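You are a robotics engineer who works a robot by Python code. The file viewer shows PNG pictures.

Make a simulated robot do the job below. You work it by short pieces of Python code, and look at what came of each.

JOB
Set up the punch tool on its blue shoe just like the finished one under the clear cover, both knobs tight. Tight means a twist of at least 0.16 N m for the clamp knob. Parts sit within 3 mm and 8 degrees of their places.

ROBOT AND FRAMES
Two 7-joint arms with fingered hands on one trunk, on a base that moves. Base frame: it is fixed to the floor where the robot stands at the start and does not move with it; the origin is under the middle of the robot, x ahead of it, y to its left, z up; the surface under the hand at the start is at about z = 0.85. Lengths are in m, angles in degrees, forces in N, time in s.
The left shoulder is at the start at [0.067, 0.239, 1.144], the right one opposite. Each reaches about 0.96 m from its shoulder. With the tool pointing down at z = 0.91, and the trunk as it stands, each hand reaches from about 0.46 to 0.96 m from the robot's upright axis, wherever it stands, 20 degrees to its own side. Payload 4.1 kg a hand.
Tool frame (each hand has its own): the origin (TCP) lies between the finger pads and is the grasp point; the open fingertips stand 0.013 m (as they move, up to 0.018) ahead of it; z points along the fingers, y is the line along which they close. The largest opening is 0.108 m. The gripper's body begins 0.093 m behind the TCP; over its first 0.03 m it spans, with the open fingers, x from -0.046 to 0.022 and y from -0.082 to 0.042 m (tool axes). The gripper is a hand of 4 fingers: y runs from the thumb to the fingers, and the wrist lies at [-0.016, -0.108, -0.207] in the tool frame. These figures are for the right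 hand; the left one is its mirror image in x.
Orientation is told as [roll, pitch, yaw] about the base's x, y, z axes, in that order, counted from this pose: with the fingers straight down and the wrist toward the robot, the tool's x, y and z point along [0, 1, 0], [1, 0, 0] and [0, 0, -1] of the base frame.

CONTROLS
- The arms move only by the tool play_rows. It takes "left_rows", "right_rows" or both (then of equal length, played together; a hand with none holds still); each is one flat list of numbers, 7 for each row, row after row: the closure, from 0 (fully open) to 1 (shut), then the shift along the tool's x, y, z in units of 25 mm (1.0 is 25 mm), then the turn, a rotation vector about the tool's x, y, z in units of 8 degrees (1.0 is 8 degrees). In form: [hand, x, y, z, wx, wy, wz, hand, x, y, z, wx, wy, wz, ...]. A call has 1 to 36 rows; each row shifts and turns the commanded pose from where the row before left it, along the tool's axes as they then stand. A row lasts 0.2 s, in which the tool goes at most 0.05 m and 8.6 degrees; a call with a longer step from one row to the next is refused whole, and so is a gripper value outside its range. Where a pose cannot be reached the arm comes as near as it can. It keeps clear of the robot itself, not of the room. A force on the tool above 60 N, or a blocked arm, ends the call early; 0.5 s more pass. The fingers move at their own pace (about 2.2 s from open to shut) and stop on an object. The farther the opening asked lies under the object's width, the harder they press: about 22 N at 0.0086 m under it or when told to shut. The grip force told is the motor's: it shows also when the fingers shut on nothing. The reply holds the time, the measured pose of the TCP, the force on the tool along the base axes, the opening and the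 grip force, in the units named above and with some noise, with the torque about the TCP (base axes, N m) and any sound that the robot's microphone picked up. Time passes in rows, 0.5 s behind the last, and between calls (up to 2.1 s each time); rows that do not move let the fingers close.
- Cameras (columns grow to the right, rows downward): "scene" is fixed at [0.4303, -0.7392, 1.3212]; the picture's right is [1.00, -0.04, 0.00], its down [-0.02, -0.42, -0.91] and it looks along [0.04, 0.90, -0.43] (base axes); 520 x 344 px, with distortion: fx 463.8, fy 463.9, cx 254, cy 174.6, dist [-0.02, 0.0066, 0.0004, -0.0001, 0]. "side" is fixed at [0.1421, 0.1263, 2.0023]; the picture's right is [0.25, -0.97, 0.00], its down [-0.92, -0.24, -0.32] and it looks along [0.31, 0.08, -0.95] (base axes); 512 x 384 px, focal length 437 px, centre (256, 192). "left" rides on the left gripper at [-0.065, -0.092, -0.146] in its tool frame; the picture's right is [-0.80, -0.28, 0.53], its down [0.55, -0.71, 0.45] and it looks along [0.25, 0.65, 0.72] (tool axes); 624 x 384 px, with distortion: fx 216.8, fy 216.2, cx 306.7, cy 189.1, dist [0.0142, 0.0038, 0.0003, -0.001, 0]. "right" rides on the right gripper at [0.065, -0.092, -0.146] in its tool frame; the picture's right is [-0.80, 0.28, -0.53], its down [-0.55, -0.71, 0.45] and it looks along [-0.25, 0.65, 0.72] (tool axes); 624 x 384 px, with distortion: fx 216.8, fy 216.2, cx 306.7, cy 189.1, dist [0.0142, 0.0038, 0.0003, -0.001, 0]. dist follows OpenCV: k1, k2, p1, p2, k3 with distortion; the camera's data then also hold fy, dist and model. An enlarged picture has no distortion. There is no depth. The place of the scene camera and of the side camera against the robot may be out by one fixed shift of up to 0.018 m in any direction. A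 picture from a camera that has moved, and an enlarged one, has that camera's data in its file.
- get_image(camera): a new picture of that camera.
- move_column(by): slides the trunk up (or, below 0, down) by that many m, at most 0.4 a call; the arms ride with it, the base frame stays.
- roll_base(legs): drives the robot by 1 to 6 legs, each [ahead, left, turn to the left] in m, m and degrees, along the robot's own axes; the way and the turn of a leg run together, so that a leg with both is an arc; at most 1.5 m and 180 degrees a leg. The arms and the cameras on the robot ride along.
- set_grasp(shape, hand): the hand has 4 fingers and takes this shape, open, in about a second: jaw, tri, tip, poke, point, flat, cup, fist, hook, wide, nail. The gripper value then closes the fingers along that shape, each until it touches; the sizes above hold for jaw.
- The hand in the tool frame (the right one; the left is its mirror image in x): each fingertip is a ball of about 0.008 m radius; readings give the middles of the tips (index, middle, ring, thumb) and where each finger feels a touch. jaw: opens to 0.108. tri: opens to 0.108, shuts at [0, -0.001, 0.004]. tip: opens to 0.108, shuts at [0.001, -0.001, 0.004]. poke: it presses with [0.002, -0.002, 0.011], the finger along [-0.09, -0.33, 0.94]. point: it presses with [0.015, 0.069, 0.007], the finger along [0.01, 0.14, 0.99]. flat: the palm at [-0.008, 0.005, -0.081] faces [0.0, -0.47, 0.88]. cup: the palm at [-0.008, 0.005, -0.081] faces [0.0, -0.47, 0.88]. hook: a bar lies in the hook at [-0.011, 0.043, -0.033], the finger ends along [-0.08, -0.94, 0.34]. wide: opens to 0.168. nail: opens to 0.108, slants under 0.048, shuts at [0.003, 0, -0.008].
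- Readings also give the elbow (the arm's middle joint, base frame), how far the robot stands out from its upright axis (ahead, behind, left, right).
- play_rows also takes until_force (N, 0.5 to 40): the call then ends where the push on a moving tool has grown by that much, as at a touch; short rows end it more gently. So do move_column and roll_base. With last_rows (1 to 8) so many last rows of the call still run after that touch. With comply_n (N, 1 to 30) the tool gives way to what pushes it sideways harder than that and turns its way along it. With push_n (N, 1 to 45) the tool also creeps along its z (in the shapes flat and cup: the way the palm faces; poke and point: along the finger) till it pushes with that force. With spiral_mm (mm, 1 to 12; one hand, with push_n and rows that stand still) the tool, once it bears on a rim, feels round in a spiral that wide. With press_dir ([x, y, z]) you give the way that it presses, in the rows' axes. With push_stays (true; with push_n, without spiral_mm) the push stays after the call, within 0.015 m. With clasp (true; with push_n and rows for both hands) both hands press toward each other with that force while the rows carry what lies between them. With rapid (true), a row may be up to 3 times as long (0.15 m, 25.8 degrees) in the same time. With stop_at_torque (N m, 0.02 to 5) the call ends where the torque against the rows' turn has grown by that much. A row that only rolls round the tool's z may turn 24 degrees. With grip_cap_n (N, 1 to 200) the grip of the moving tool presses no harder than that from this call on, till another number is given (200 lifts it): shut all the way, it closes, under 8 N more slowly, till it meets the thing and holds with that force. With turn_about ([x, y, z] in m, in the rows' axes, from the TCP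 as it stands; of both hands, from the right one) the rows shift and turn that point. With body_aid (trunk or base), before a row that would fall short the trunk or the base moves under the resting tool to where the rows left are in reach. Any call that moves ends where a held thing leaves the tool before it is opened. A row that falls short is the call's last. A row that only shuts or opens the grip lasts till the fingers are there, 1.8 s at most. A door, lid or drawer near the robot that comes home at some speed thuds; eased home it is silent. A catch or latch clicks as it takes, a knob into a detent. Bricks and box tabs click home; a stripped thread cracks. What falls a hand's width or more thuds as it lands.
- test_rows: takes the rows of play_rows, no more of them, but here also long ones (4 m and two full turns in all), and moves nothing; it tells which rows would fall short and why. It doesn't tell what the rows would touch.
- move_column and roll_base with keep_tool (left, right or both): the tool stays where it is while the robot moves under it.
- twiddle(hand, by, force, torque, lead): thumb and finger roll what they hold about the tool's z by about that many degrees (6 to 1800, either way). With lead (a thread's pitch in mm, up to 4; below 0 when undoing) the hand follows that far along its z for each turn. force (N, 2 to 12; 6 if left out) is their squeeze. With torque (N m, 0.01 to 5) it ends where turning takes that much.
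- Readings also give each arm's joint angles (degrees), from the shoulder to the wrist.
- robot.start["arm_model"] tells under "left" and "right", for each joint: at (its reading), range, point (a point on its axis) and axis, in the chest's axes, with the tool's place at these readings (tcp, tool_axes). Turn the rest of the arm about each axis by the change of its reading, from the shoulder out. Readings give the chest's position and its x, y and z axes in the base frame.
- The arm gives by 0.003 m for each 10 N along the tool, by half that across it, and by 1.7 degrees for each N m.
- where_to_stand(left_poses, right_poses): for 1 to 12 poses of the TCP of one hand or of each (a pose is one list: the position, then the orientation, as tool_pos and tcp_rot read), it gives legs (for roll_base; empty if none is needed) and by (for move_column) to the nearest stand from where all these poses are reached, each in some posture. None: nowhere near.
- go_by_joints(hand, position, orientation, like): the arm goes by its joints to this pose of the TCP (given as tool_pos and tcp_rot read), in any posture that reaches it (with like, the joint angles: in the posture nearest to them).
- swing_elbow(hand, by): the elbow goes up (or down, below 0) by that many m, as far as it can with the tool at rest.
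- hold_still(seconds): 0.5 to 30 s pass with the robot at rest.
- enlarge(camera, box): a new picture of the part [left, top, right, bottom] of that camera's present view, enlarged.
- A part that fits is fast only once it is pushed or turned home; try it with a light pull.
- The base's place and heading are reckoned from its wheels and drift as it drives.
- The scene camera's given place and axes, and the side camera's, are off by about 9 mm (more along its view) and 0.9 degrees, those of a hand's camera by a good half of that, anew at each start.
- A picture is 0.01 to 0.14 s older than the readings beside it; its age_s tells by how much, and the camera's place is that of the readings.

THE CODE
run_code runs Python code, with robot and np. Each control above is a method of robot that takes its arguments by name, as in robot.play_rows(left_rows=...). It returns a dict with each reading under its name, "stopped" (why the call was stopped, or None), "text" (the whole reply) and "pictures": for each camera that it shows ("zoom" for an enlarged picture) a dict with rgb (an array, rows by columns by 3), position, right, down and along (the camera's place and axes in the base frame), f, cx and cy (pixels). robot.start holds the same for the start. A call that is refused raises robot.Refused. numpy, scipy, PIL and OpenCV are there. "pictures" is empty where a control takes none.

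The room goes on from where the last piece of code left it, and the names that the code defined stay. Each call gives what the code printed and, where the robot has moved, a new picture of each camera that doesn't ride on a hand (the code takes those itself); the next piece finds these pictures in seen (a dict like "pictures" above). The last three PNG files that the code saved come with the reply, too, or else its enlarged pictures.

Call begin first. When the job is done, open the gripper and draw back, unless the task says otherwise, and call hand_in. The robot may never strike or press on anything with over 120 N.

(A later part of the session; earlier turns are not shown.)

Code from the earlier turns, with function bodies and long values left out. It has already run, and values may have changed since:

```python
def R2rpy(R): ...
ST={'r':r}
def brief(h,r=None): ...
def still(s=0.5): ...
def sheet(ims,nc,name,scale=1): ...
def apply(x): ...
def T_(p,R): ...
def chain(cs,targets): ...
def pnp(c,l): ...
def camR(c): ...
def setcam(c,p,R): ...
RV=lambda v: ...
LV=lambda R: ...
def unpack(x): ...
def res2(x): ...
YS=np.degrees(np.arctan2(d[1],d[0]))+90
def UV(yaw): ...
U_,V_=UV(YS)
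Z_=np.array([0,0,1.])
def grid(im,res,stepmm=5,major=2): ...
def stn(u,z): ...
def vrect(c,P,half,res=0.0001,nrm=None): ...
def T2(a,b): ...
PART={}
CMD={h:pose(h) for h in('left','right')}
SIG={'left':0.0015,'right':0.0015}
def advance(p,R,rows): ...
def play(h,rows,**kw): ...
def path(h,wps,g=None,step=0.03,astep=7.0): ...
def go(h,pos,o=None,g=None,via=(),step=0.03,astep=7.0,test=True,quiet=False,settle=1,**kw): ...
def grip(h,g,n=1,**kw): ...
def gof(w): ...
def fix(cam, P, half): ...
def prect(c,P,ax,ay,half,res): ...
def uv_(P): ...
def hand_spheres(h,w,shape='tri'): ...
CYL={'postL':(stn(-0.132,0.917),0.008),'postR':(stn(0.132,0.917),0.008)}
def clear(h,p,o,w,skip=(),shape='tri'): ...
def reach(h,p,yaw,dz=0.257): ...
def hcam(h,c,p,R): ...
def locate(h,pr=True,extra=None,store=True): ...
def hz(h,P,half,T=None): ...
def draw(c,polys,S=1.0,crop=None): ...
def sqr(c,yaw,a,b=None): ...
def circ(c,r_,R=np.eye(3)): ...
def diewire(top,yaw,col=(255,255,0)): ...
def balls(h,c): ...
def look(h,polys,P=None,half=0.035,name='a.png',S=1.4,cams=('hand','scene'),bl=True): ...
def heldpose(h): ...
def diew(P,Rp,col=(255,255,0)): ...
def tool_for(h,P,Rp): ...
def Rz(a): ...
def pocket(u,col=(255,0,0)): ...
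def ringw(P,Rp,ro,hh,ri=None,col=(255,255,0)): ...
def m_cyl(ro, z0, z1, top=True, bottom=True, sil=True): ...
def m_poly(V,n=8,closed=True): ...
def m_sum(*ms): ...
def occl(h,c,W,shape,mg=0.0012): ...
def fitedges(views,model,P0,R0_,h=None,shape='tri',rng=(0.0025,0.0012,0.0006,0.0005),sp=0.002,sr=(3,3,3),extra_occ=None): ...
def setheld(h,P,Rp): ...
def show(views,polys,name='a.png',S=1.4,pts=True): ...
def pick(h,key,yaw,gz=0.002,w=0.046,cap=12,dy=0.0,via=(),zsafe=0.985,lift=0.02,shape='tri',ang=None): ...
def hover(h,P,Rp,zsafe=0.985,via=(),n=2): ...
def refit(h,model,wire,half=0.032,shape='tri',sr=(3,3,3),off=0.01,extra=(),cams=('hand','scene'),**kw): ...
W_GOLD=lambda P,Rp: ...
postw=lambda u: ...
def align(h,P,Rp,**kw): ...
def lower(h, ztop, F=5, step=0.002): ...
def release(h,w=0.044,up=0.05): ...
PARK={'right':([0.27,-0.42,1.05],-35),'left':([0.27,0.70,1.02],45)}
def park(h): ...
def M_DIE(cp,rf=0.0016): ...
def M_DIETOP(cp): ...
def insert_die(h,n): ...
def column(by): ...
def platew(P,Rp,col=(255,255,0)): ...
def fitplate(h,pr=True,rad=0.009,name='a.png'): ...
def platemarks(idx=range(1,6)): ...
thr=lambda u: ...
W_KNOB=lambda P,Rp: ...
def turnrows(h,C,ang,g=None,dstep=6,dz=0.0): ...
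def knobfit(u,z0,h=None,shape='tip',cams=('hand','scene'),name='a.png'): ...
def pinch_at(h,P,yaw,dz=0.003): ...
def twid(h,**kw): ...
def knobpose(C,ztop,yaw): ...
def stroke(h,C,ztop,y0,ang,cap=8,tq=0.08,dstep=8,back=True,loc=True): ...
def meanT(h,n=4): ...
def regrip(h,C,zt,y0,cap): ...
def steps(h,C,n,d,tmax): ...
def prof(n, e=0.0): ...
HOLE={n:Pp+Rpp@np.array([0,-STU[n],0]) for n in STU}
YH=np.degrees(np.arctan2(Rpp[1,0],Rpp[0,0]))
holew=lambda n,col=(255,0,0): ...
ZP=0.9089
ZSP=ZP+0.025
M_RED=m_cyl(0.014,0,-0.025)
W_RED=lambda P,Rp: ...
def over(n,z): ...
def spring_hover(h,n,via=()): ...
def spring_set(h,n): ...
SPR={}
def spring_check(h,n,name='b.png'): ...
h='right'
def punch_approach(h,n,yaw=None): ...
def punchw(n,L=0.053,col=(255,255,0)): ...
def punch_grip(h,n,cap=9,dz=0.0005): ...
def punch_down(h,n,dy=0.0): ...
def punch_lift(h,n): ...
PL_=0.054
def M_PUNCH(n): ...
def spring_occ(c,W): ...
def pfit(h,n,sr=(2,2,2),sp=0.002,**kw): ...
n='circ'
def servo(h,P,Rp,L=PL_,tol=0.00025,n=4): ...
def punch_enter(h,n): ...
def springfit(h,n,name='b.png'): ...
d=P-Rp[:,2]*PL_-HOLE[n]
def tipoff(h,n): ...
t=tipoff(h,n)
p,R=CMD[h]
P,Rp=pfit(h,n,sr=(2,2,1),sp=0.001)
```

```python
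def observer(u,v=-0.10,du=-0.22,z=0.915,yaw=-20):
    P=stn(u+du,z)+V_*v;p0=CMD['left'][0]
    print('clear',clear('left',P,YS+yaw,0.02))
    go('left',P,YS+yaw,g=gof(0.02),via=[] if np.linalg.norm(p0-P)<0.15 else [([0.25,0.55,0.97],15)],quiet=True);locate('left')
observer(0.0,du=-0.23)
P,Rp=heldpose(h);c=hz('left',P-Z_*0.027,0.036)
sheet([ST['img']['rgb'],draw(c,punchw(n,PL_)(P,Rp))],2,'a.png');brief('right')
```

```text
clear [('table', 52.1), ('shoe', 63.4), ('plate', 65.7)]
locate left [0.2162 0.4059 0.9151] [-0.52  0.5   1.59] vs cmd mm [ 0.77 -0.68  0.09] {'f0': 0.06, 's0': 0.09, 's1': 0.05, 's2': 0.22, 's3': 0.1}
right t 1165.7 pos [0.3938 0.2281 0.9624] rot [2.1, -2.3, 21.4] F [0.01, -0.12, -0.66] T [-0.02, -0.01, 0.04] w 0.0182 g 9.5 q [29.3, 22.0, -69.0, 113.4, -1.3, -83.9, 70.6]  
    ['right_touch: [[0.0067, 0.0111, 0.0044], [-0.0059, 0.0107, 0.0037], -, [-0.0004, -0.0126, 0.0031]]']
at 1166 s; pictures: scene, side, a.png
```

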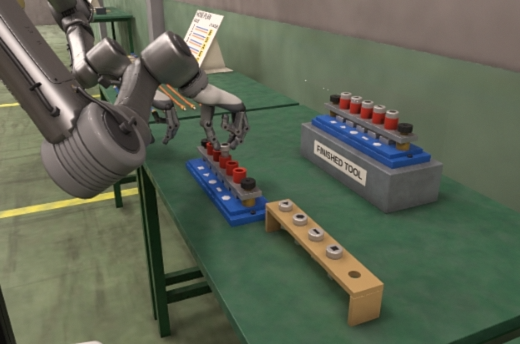

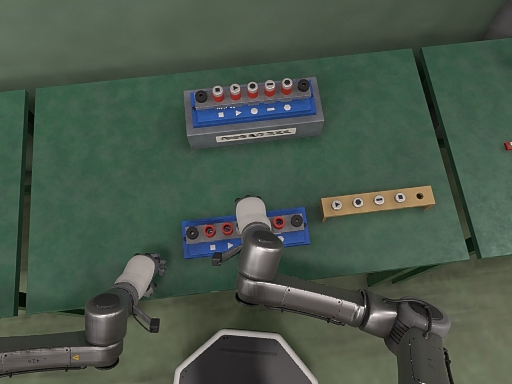

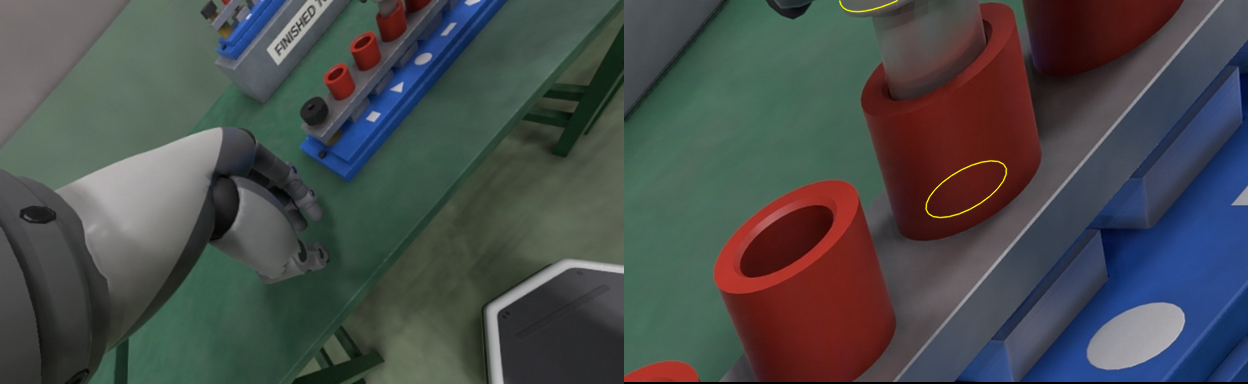

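```python
k=ST['img'];p,R=CMD['left'];Q=RV(k['right']*np.radians(14))
if (Q@k['along'])[2]<k['along'][2]: Q=Q.T
OBS=(k['position']+Q@(p-k['position']),Q@R);print(OBS[0],R2rpy(OBS[1]),clear('left',OBS[0],OBS[1],0.02))
go('left',OBS[0],OBS[1],step=0.015,astep=4);locate('left')
CAMS3=('hand','scene','left')
locate(h,pr=False);P,Rp=pfit(h,n,sr=(2,2,1),sp=0.001,cams=CAMS3)
```

```text
[0.2511 0.3827 0.9328] [ -3.9426 -10.9241  -5.446 ] [('K_L', 41.9), ('plate', 43.3), ('postL', 53.9)]
left t 1167.9 pos [0.25   0.3836 0.933 ] rot [-3.7, -11.1, -5.5] F [0.3, 0.2, 0.3] T [0.01, 0.01, -0.01] w 0.0183 g 0.0 q [9.4, 62.3, -75.3, 128.4, -29.2, -52.5, 89.6]  
    ["left joints allow a turn about the tool's z of: [230.0, -100.0]"]
locate left [0.2509 0.3829 0.9332] [ -3.77 -11.16  -5.66] vs cmd mm [-0.26  0.19  0.44] {'f0': 0.14, 'f1': 0.25, 's0': 0.05, 's1': 0.01, 's2': 0.11, 's3': 0.11, 's4': 0.08}
fit: shift mm [ 0.09  0.05 -0.36] rot(u,v,z) [ 0.85  0.29 -0.  ] n [50, 58, 48] inl 109 med 0.15
part at [0.0008 0.0001 0.9622] tilt(u,v) [ 1.56 -0.68] yaw-YS -0.11
   tip vs hole (u,v,z) mm [-0.29  0.66 -0.74] in hand [ 0.08 -0.36  0.51]
at 1169 s; pictures: scene, side, a.png
```

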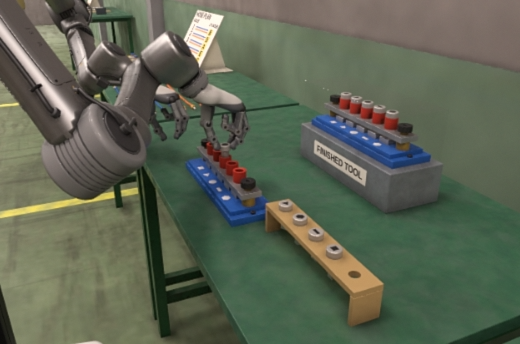

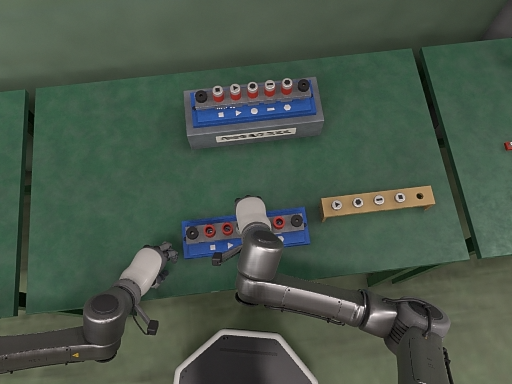

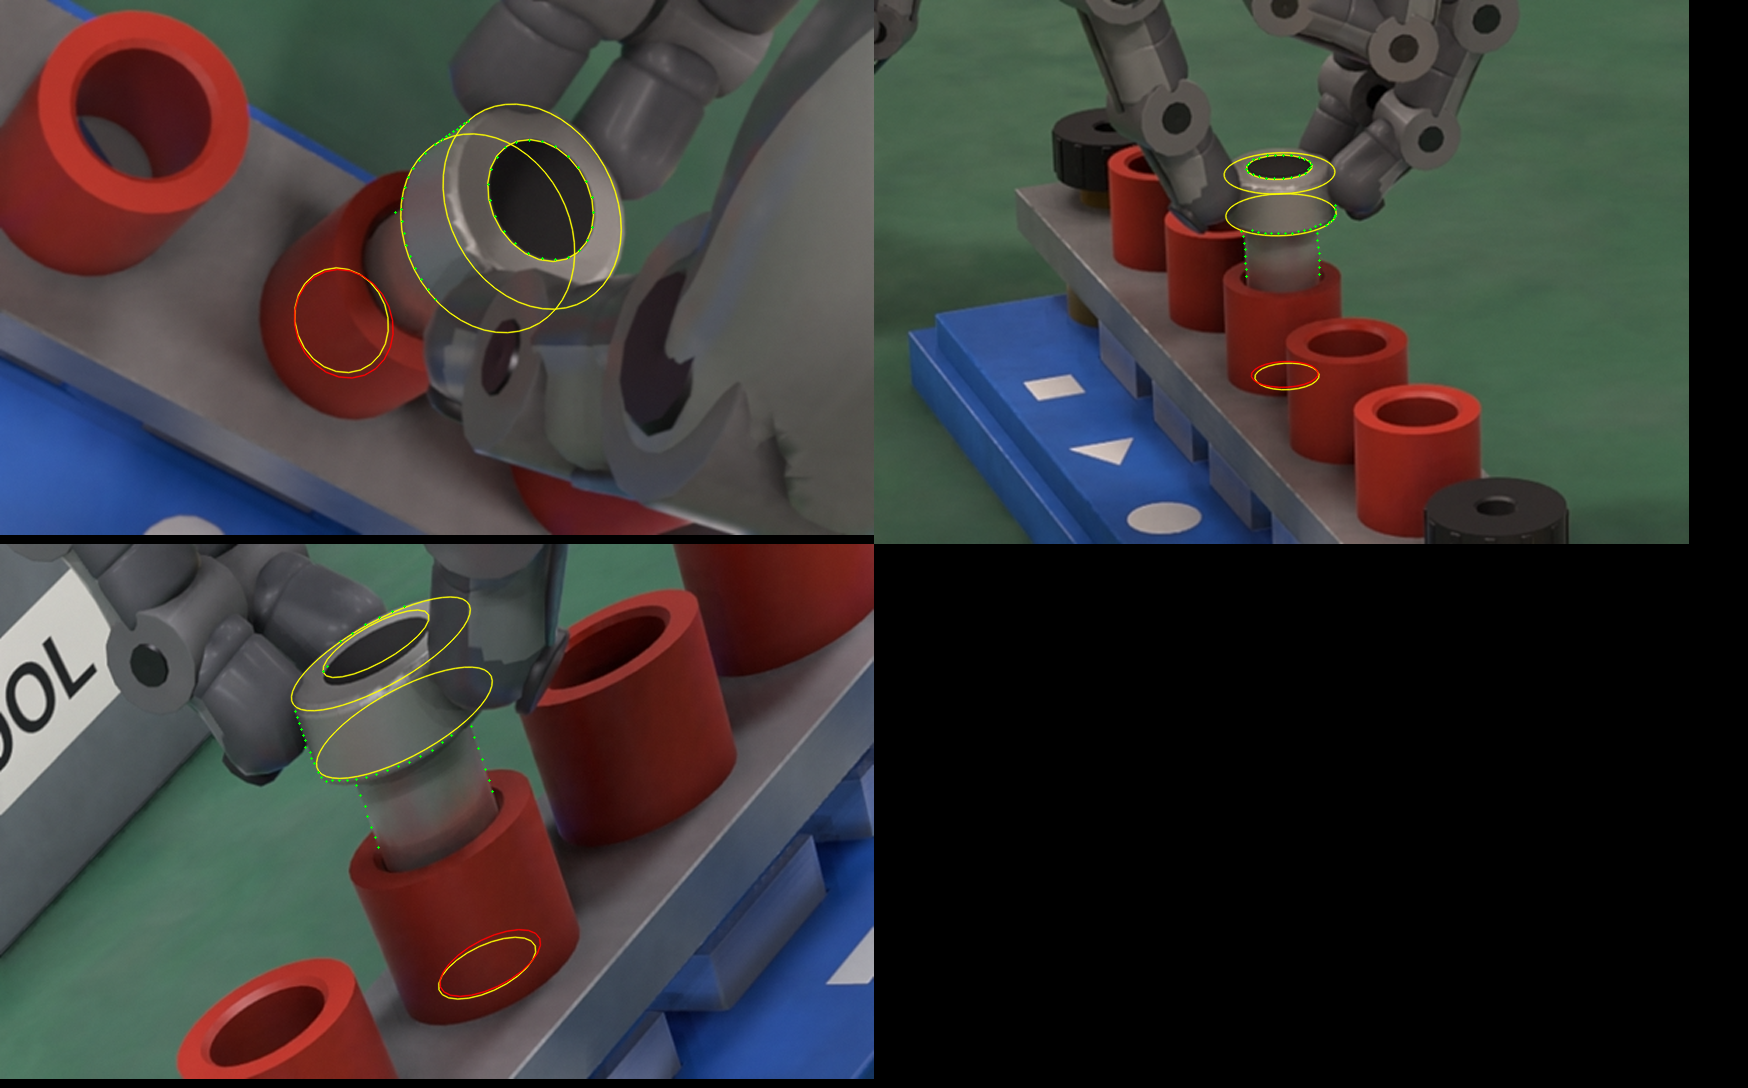

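```python
p,R=CMD[h];P,Rp=heldpose(h);d=P-HOLE[n];d[2]=0
go(h,p-d*0.7,RV(V_*np.radians(-1.0))@R,quiet=True,test=False)
r=lower(h,ZP+PL_-0.008,F=5,step=0.0008);locate(h,pr=False)
P,Rp=pfit(h,n,sr=(2,2,1),sp=0.001,cams=CAMS3);brief(h)
```

```text
right t 1172.5 pos [0.3929 0.2307 0.9555] rot [0.9, -2.3, 21.5] F [0.0, -0.3, -0.9] T [0.0, 0.0, 0.01] w 0.0191 g 9.0 q [29.5, 21.3, -69.6, 112.3, -1.9, -84.4, 70.4]  
    ["right joints allow a turn about the tool's z of: [60.0, -90.0]", 'right_touch: [[0.0073, 0.0106, 0.0038], [-0.0066, 0.0113, 0.0041], -, [0.0004, -0.0126, 0.0032]]']
part top z 0.9549 asked 0.9549000000000001
fit: shift mm [-0.39 -0.4   0.19] rot(u,v,z) [ 3.73 -4.41 -0.  ] n [45, 45, 64] inl 91 med 0.17
part at [-0.0011  0.0001  0.9555] tilt(u,v) [-4.   -4.43] yaw-YS 0.12
   tip vs hole (u,v,z) mm [ 3.07  4.21 -7.16] in hand [ 0.47 -0.75  0.31]
right t 1173.0 pos [0.3927 0.2307 0.9553] rot [0.9, -2.3, 21.5] F [0.09, -0.03, -1.23] T [-0.03, -0.01, 0.01] w 0.0176 g 9.0 q [29.5, 21.3, -69.6, 112.3, -1.9, -84.4, 70.4]  
    ['right_touch: [[0.0071, 0.0114, 0.0039], [-0.0057, 0.0108, 0.0039], -, [0.0001, -0.0126, 0.0026]]']
at 1173 s; pictures: scene, side, a.png
```

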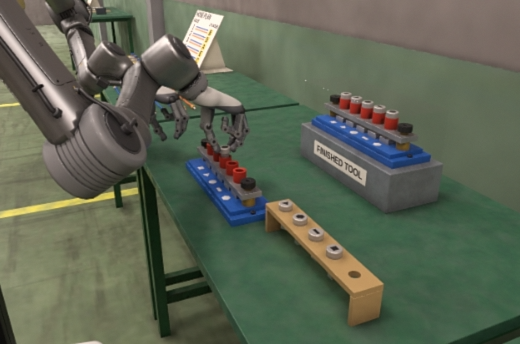

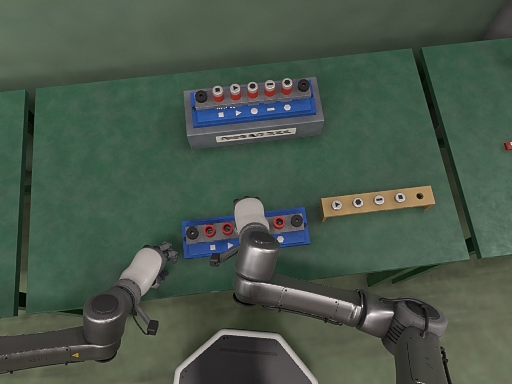

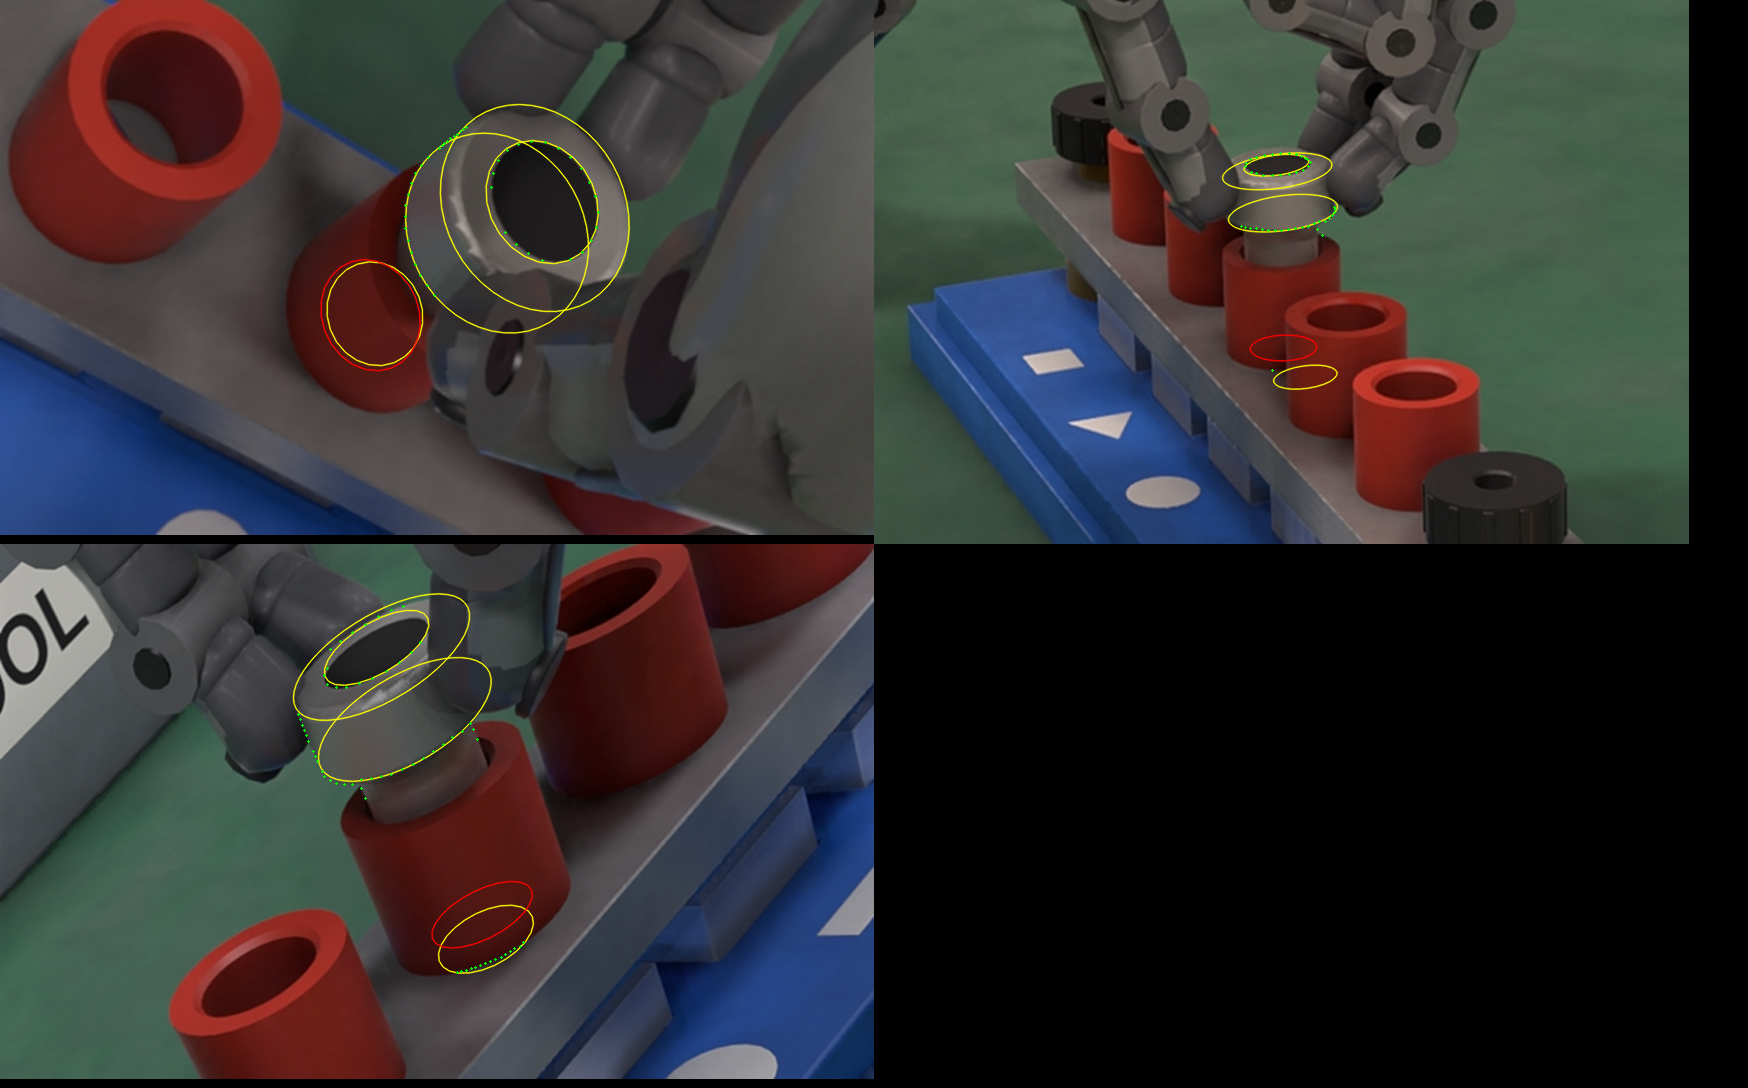

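```python
ZPT=ZSP+0.012
def punch_finish(h,n):
    r=lower(h,ZPT-0.0005,F=3,step=0.001);locate(h,pr=False)
    z=heldpose(h)[0][2]
    if z>ZPT+0.002: print('not home',z);return False
    release(h,0.040,0.04);locate(h,pr=False)
    P0=over(n,ZPT);vs=[hz(h,P0-Z_*0.01,0.03),fix('scene',P0-Z_*0.01,0.03)]
    mk=m_poly(prof(n)+Z_*0.0002,{'sq':8,'slot':8,'tri':10,'hex':5,'circ':1}[n])
    P,Rp=fitedges(vs,mk,P0,Rz(YH),h,sr=(0.5,0.5,3 if n!='circ' else 0.01),rng=(0.0015,0.001,0.0006));show(vs,punchw(n,0.012)(P,Rp),'b.png')
    CYL['P_'+n]=(P,0.013);return True
P,Rp=heldpose(h);setheld(h,P,Rz(YH))
punch_finish(h,n)
```

```text
right t 1175.9 pos [0.3927 0.2289 0.9452] rot [1.0, -2.3, 21.5] F [0.6, 0.0, 1.3] T [0.01, 0.02, -0.02] w 0.0187 g 9.0 q [28.9, 21.2, -69.9, 111.0, -2.6, -82.8, 70.6]  
    ["right joints allow a turn about the tool's z of: [60.0, -90.0]", 'right_touch: [[0.0067, 0.0111, 0.0042], [-0.0065, 0.0102, 0.0041], -, [0.0, -0.0133, 0.0032]]']
part top z 0.9454 asked 0.9454000000000001
right t 1178.2 pos [0.3927 0.229  0.9449] rot [0.9, -2.3, 21.5] F [0.22, -0.22, 0.68] T [0.0, 0.01, 0.0] w 0.0377 g 0.1 q [28.8, 21.2, -69.9, 110.9, -2.7, -82.8, 70.6]  
    ["right joints allow a turn about the tool's z of: [60.0, -90.0]"]
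fit: shift mm [0.21 0.35 0.13] rot(u,v,z) [-0.08  0.01 -0.  ] n [24, 24] inl 48 med 0.01
at 1181 s; pictures: scene, side, b.png
```

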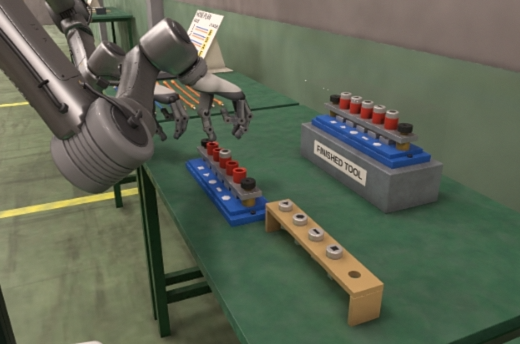

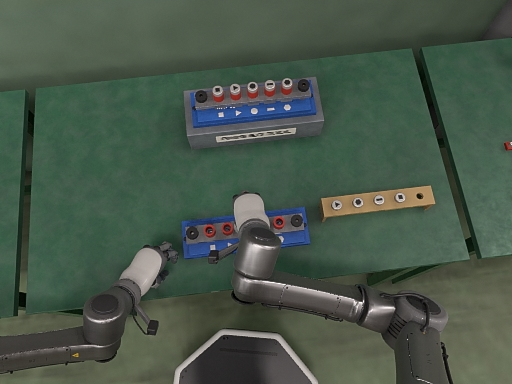

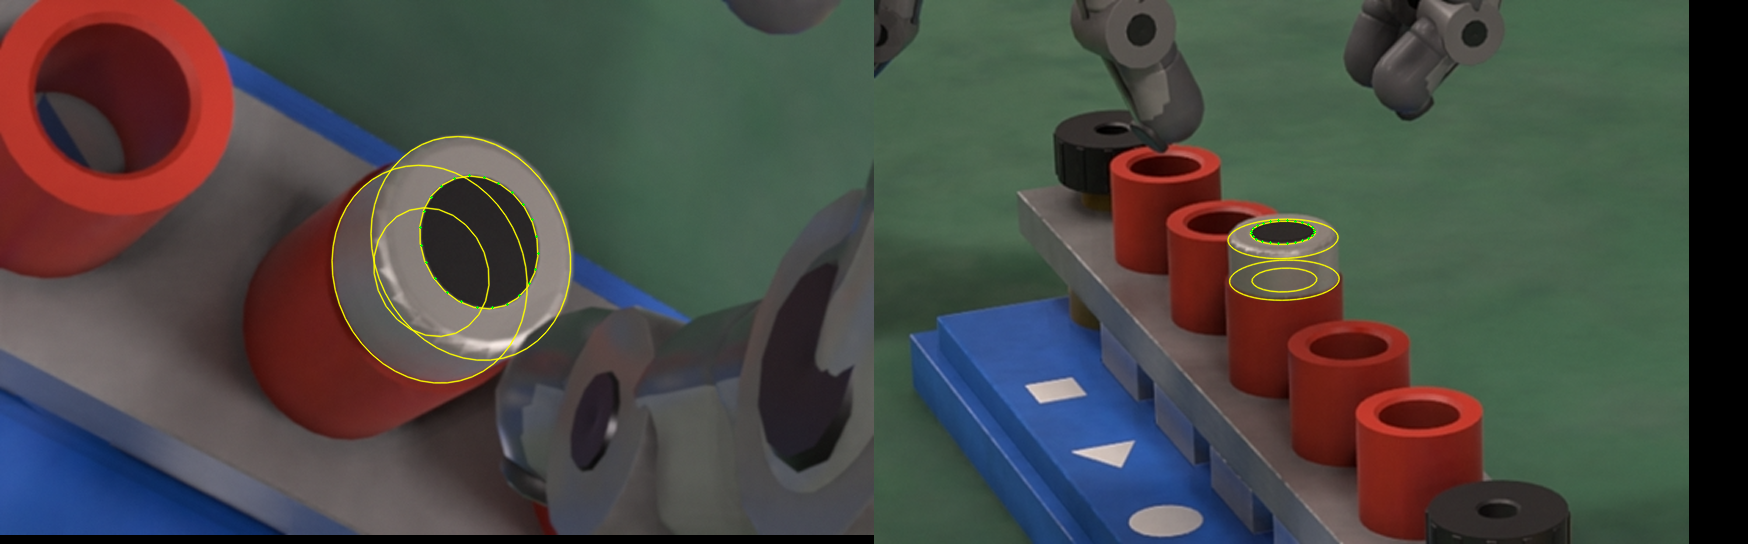

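```python
p,R=CMD['left']
go('left',p-U_*0.04+np.array([-0.01,0,0.01]),step=0.01,until_force=6,quiet=True)
go('left',*PARK['left'],via=[([0.25,0.55,0.98],None)],step=0.025)
h='right';n='hex'
P=PART['p_'+n]
p,R=CMD[h]
go(h,P+Z_*0.05,YS,g=gof(0.035),via=[([p[0],p[1],1.0],YS),([P[0],P[1],1.0],YS)],step=0.025)
locate(h)
look(h,punchw(n,0.012)(P,Rz(YS)),P=P,half=0.05)
```

```text
left t 1186.6 pos [0.2682 0.7008 1.0188] rot [-0.1, 0.2, 45.1] F [0.4, 0.3, -0.4] T [-0.02, 0.02, -0.01] w 0.0183 g 0.1 q [16.1, 92.8, -62.3, 126.4, 15.2, -57.3, 112.0]  
    ["left joints allow a turn about the tool's z of: [360.0, -90.0]"]
right t 1190.0 pos [ 0.529  -0.0356  0.9717] rot [0.2, 0.2, 21.5] F [-0.6, 0.8, 0.8] T [-0.04, 0.0, 0.02] w 0.0346 g 0.1 q [23.8, 53.4, -49.7, 113.6, 23.5, -59.1, 51.9]  
    ["right joints allow a turn about the tool's z of: [80.0, -220.0]"]
locate right [ 0.5291 -0.0347  0.9719] [ 0.15  0.08 21.53] vs cmd mm [ 0.23 -0.51 -0.77] {'k0': 0.04, 'k1': 0.05}
at 1190 s; pictures: scene, side, a.png
```

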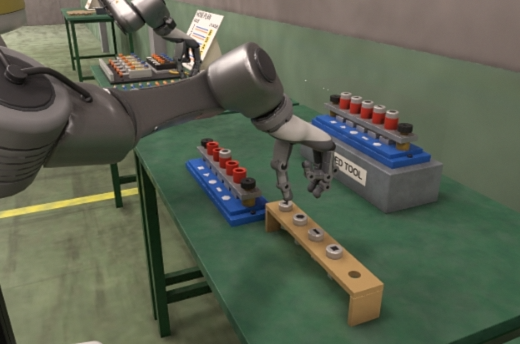

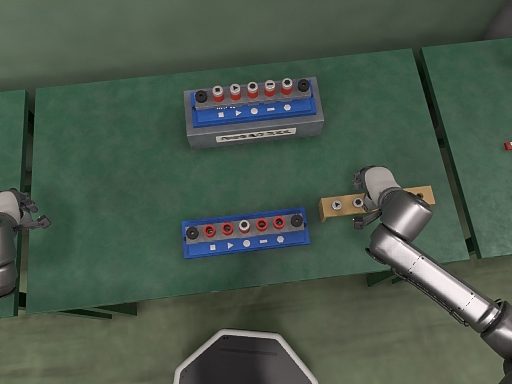

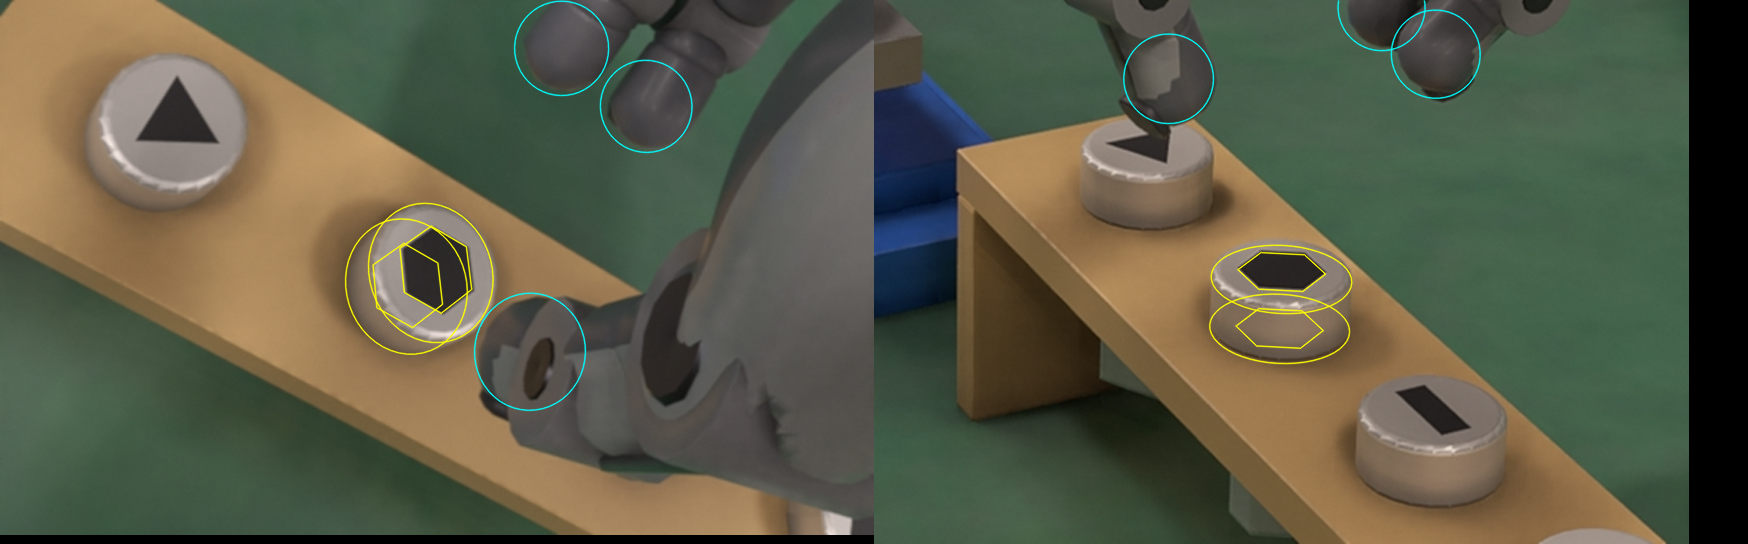

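```python
punch_down(h,n)
P=PART['p_'+n]
look(h,punchw(n,0.012)(P,Rz(YS)),P=P,half=0.035)
```

```text
locate right [ 0.5291 -0.0348  0.9716] [ 0.2   0.09 21.56] vs cmd mm [ 0.03 -0.08 -0.24] {'f3': 0.01, 'k0': 0.02, 'k1': 0.04}
locate right [ 0.5289 -0.033   0.9381] [ 0.14  0.09 21.52] vs cmd mm [-0.01  1.2   0.45] {'k0': 0.05, 'k1': 0.04}
locate right [ 0.5289 -0.0341  0.9263] [ 0.26  0.08 21.66] vs cmd mm [-0.01  0.14 -0.35] {'k0': 0.12, 'k1': 0.34, 'k3': 0.12}
right t 1197.9 pos [ 0.5292 -0.0343  0.9216] rot [0.0, -0.4, 21.5] F [0.3, 0.3, 0.0] T [0.01, 0.01, -0.01] w 0.0351 g 0.0 q [21.0, 49.5, -50.8, 107.2, 18.5, -54.1, 51.1] STOP: stopped in row 11 (right hand): the force on the tool changed by as much as was asked; the commanded pose now lies on the row's line, as far along as the tool got
    ["right joints allow a turn about the tool's z of: [140.0, -50.0]", "stopped in row 11 (right hand): the force on the tool changed by as much as was asked; the commanded pose now lies on the row's line, as far along as the tool got"]
locate right [ 0.5288 -0.0344  0.9233] [-0.02 -0.26 21.52] vs cmd mm [-0.09 -0.21  1.71] {'k0': 0.07, 'k1': 0.07}
right t 1198.4 pos [ 0.5293 -0.0343  0.9217] rot [0.0, -0.4, 21.5] F [0.13, 0.11, -0.08] T [0.03, 0.02, -0.01] w 0.0348 g 0.0 q [21.0, 49.5, -50.8, 107.2, 18.5, -54.1, 51.1]  
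tool over head top (u,v,z) [ 0.16 -0.16  0.66]
at 1198 s; pictures: scene, side, a.png
```

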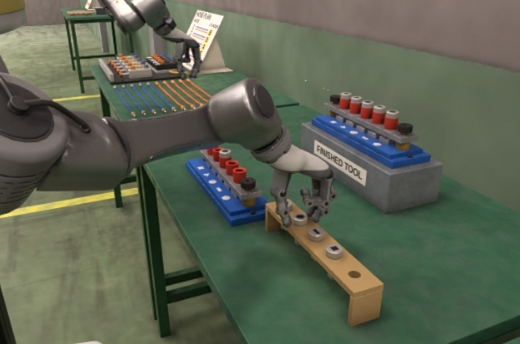

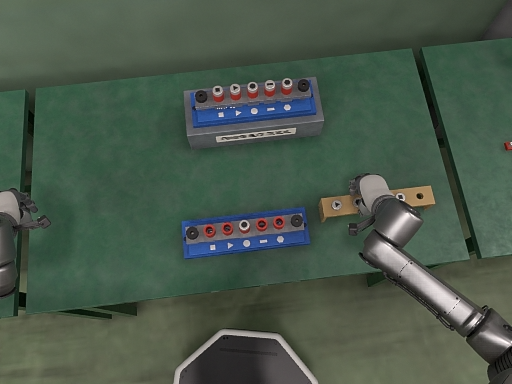

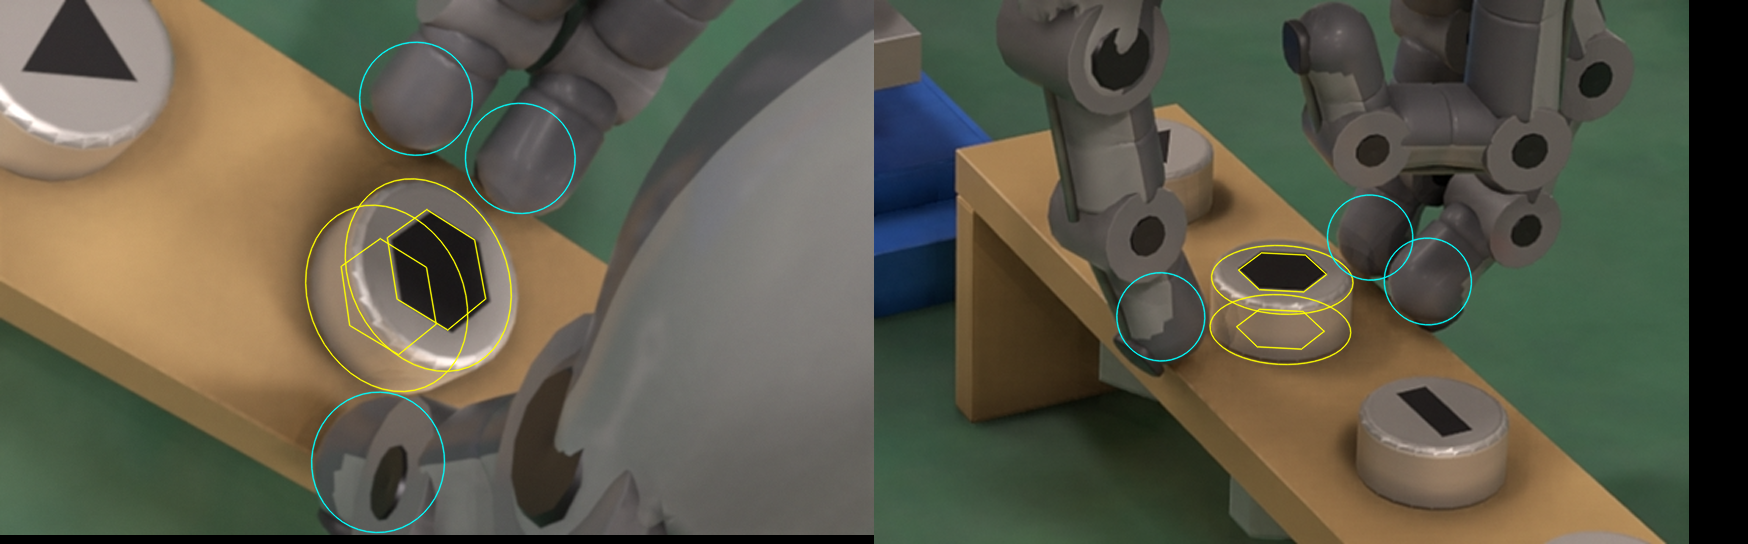

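```python
p,R=CMD[h]
go(h,p+Z_*0.0006,test=False,quiet=True)
r=grip(h,1.0,6,grip_cap_n=9);r=still(0.6);brief(h);print(r.get(h+'_touch'))
locate(h)
look(h,punchw(n,0.012)(P,Rz(YS)),P=P,half=0.035)
```

```text
right t 1202.3 pos [ 0.5294 -0.036   0.9229] rot [-0.1, -0.3, 21.6] F [-1.79, -1.55, 1.82] T [0.0, 0.06, -0.03] w 0.0192 g 9.1 q [21.1, 49.6, -50.8, 107.2, 18.8, -54.2, 51.0]  
    ['right_touch: [[0.006, 0.0141, 0.0032], [-0.0065, 0.0113, 0.0037], -, [0.001, -0.013, 0.005]]']
[[0.006, 0.0141, 0.0032], [-0.0065, 0.0113, 0.0037], None, [0.001, -0.013, 0.005]]
locate right [ 0.5286 -0.0353  0.9241] [-0.1  -0.27 21.58] vs cmd mm [-0.24 -0.85  0.17] {'k0': 0.08, 'k1': 1.43}
at 1203 s; pictures: scene, side, a.png
```

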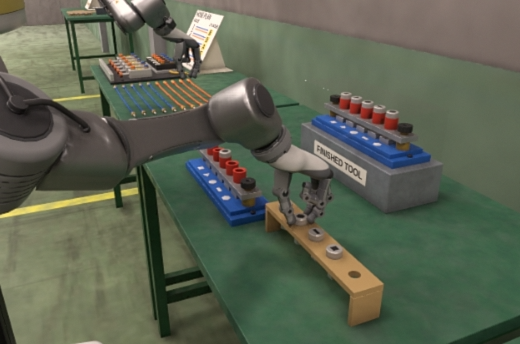

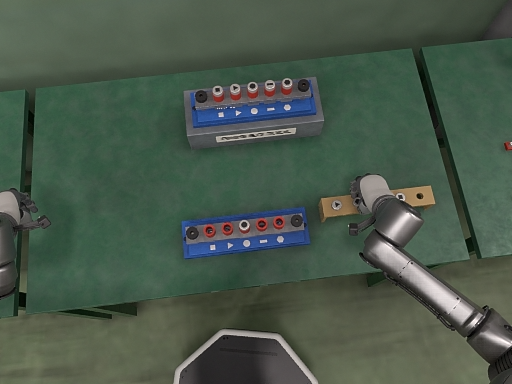

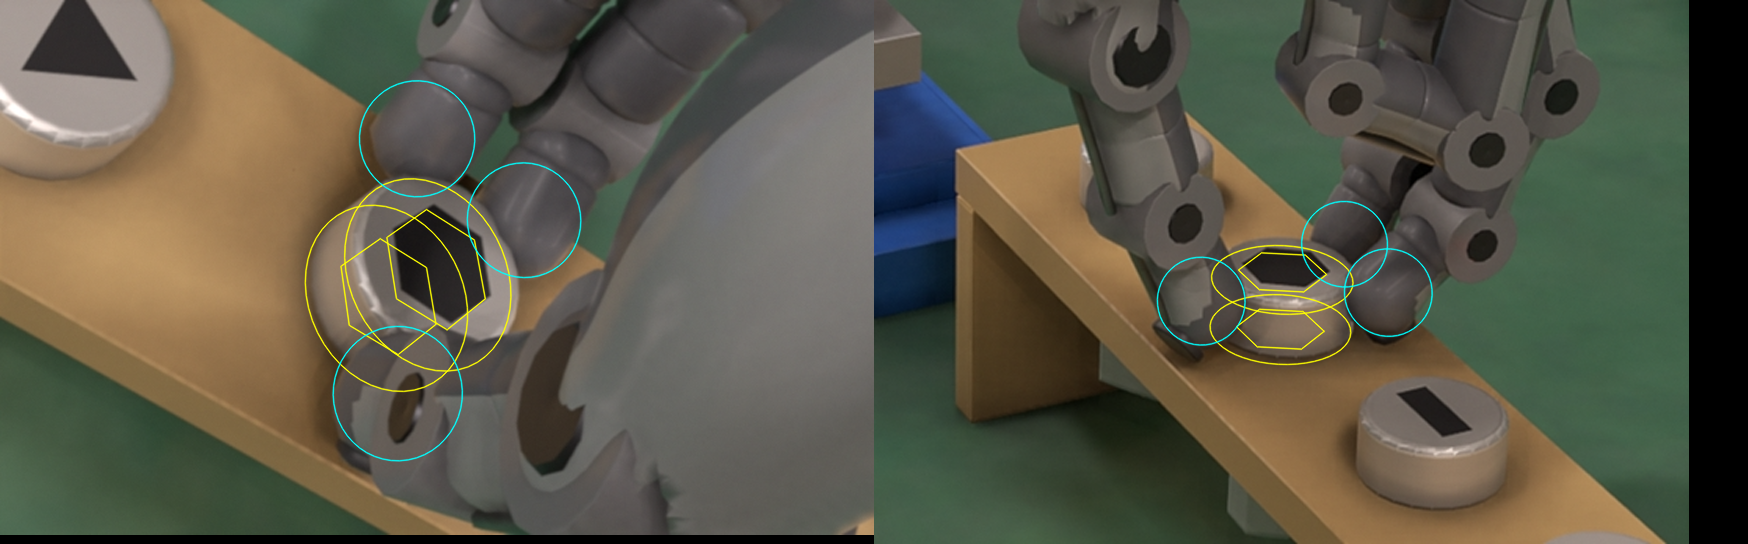

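```python
for i in range(3):
    r=still(0.8);F=np.array(r.get(h+'_mean force',r[h+'_contact_force']));print(F,r[h+'_gripper_width'],r.get(h+'_touch'))
    if np.linalg.norm(F)<0.8: break
    p,R=CMD[h];go(h,p+F*np.array([0.00025,0.00025,0.0002]),test=False,quiet=True)
locate(h)
look(h,punchw(n,0.012)(P,Rz(YS)),P=P,half=0.035)
```

```text
[-1.42 -1.67  1.56] 0.0189 [[0.0061, 0.0133, 0.0032], [-0.0059, 0.0105, 0.0039], None, [0.0009, -0.0136, 0.0051]]
[-0.22 -0.65 -0.01] 0.0189 [[0.0063, 0.0138, 0.0042], [-0.0061, 0.0117, 0.0039], None, [0.0009, -0.0122, 0.0031]]
locate right [ 0.5287 -0.0354  0.9239] [-0.01 -0.29 21.62] vs cmd mm [ 0.53  0.3  -0.48] {'k0': 0.09, 'k1': 1.52, 'k3': 0.09}
at 1206 s; pictures: scene, side, a.png
```

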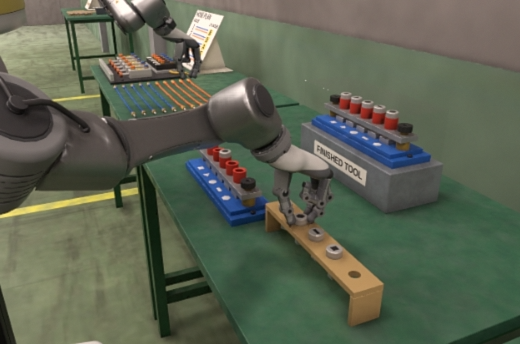

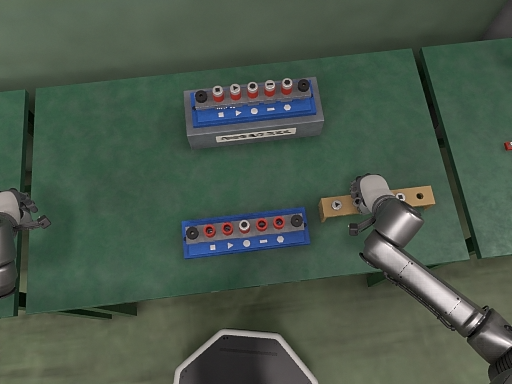

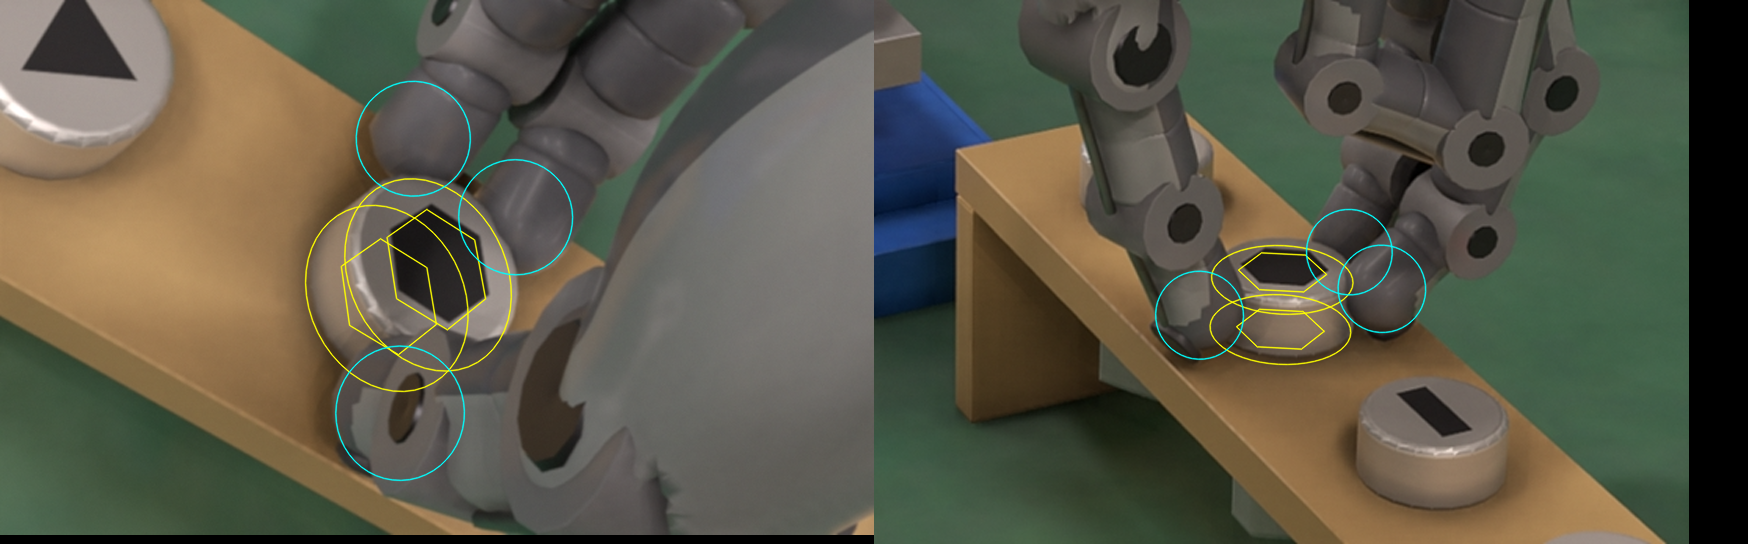

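```python
ok=punch_lift(h,n);print(ok)
locate(h)
P,Rp=heldpose(h)
look(h,punchw(n,PL_)(P,Rp),P=P-Z_*0.025,half=0.045)
```

```text
lift 0.003 [-0.28 -0.77 -0.55] 0.0193 [[0.0056, 0.0137, 0.0025], [-0.0056, 0.0116, 0.0046], None, [-0.0005, -0.0109, 0.0038]]
lift 0.008 [ 0.07  0.15 -1.1 ] 0.0187 [[0.0055, 0.0141, 0.0034], [-0.0058, 0.0107, 0.004], None, [-0.0001, -0.0113, 0.0044]]
lift 0.014 [ 0.06  0.22 -1.48] 0.0174 [[0.0067, 0.0132, 0.0028], [-0.0054, 0.0107, 0.0046], None, [-0.0002, -0.0108, 0.0045]]
lift 0.03 [-0.04  0.01 -1.05] 0.019 [[0.007, 0.0137, 0.0031], [-0.0054, 0.0109, 0.0039], None, [0.0005, -0.0107, 0.0046]]
True
locate right [ 0.5277 -0.0352  0.9784] [-0.28 -0.16 21.35] vs cmd mm [-1.01  0.23 -0.52] {'k0': 0.03}
at 1216 s; pictures: scene, side, a.png
```

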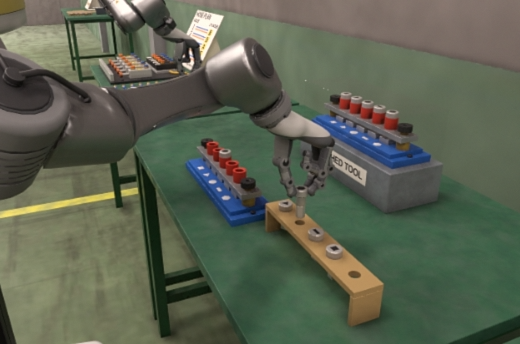

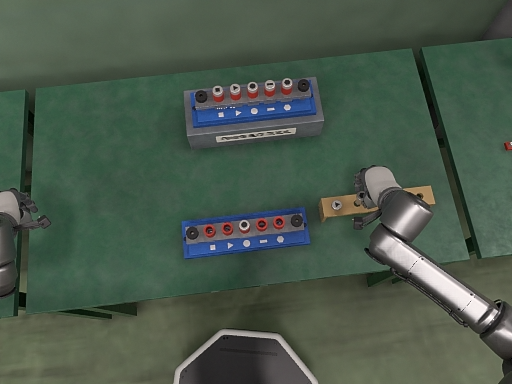

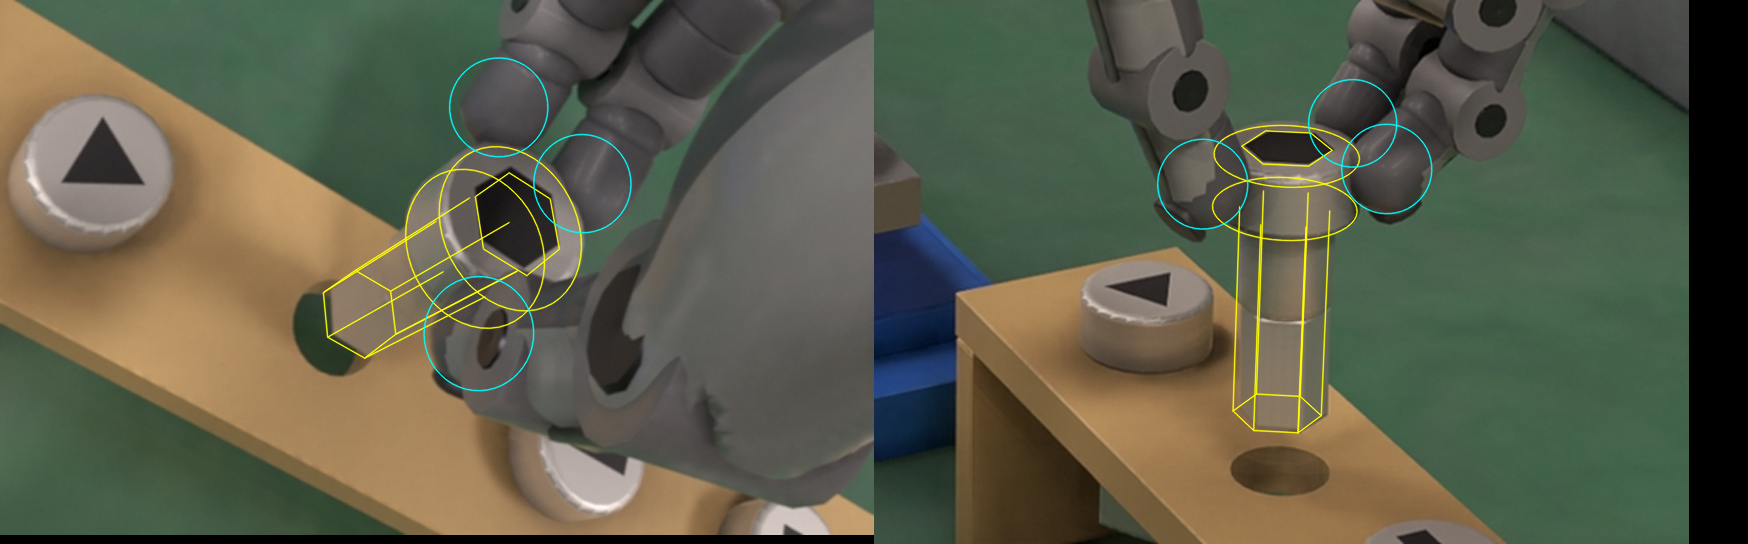

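```python
hover(h,np.r_[SPR[n][:2],ZSP+0.058],Rz(YS),zsafe=1.012)
brief(h)
P,Rp=pfit(h,n)
```

```text
locate right [0.4246 0.1473 0.9928] [-0.04 -0.29 21.64] vs cmd mm [ 0.37  0.34 -0.38] {'f0': 0.07, 'f1': 0.12, 'f3': 0.01, 'k2': 0.04, 's0': 0.11, 's1': 0.04, 's2': 0.12, 's3': 0.12, 's4': 0.21}
right t 1219.5 pos [0.4247 0.1467 0.9932] rot [-0.1, -0.2, 21.6] F [0.01, -0.23, -0.99] T [-0.01, -0.02, -0.01] w 0.0186 g 9.3 q [28.7, 32.2, -62.1, 121.9, 6.7, -85.2, 64.7]  
    ['right_touch: [[0.0072, 0.0141, 0.0024], [-0.0059, 0.0115, 0.0045], -, [-0.0006, -0.0106, 0.0035]]']
fit: shift mm [-0.9   0.51  0.45] rot(u,v,z) [-0.59 -1.81 -3.39] n [99, 123] inl 196 med 0.08
part at [0.086  0.0007 0.992 ] tilt(u,v) [-1.82  0.65] yaw-YS -3.39
   tip vs hole (u,v,z) mm [ 0.08 -0.04 29.09] in hand [1.94 1.09 0.81]
at 1220 s; pictures: scene, side, a.png
```

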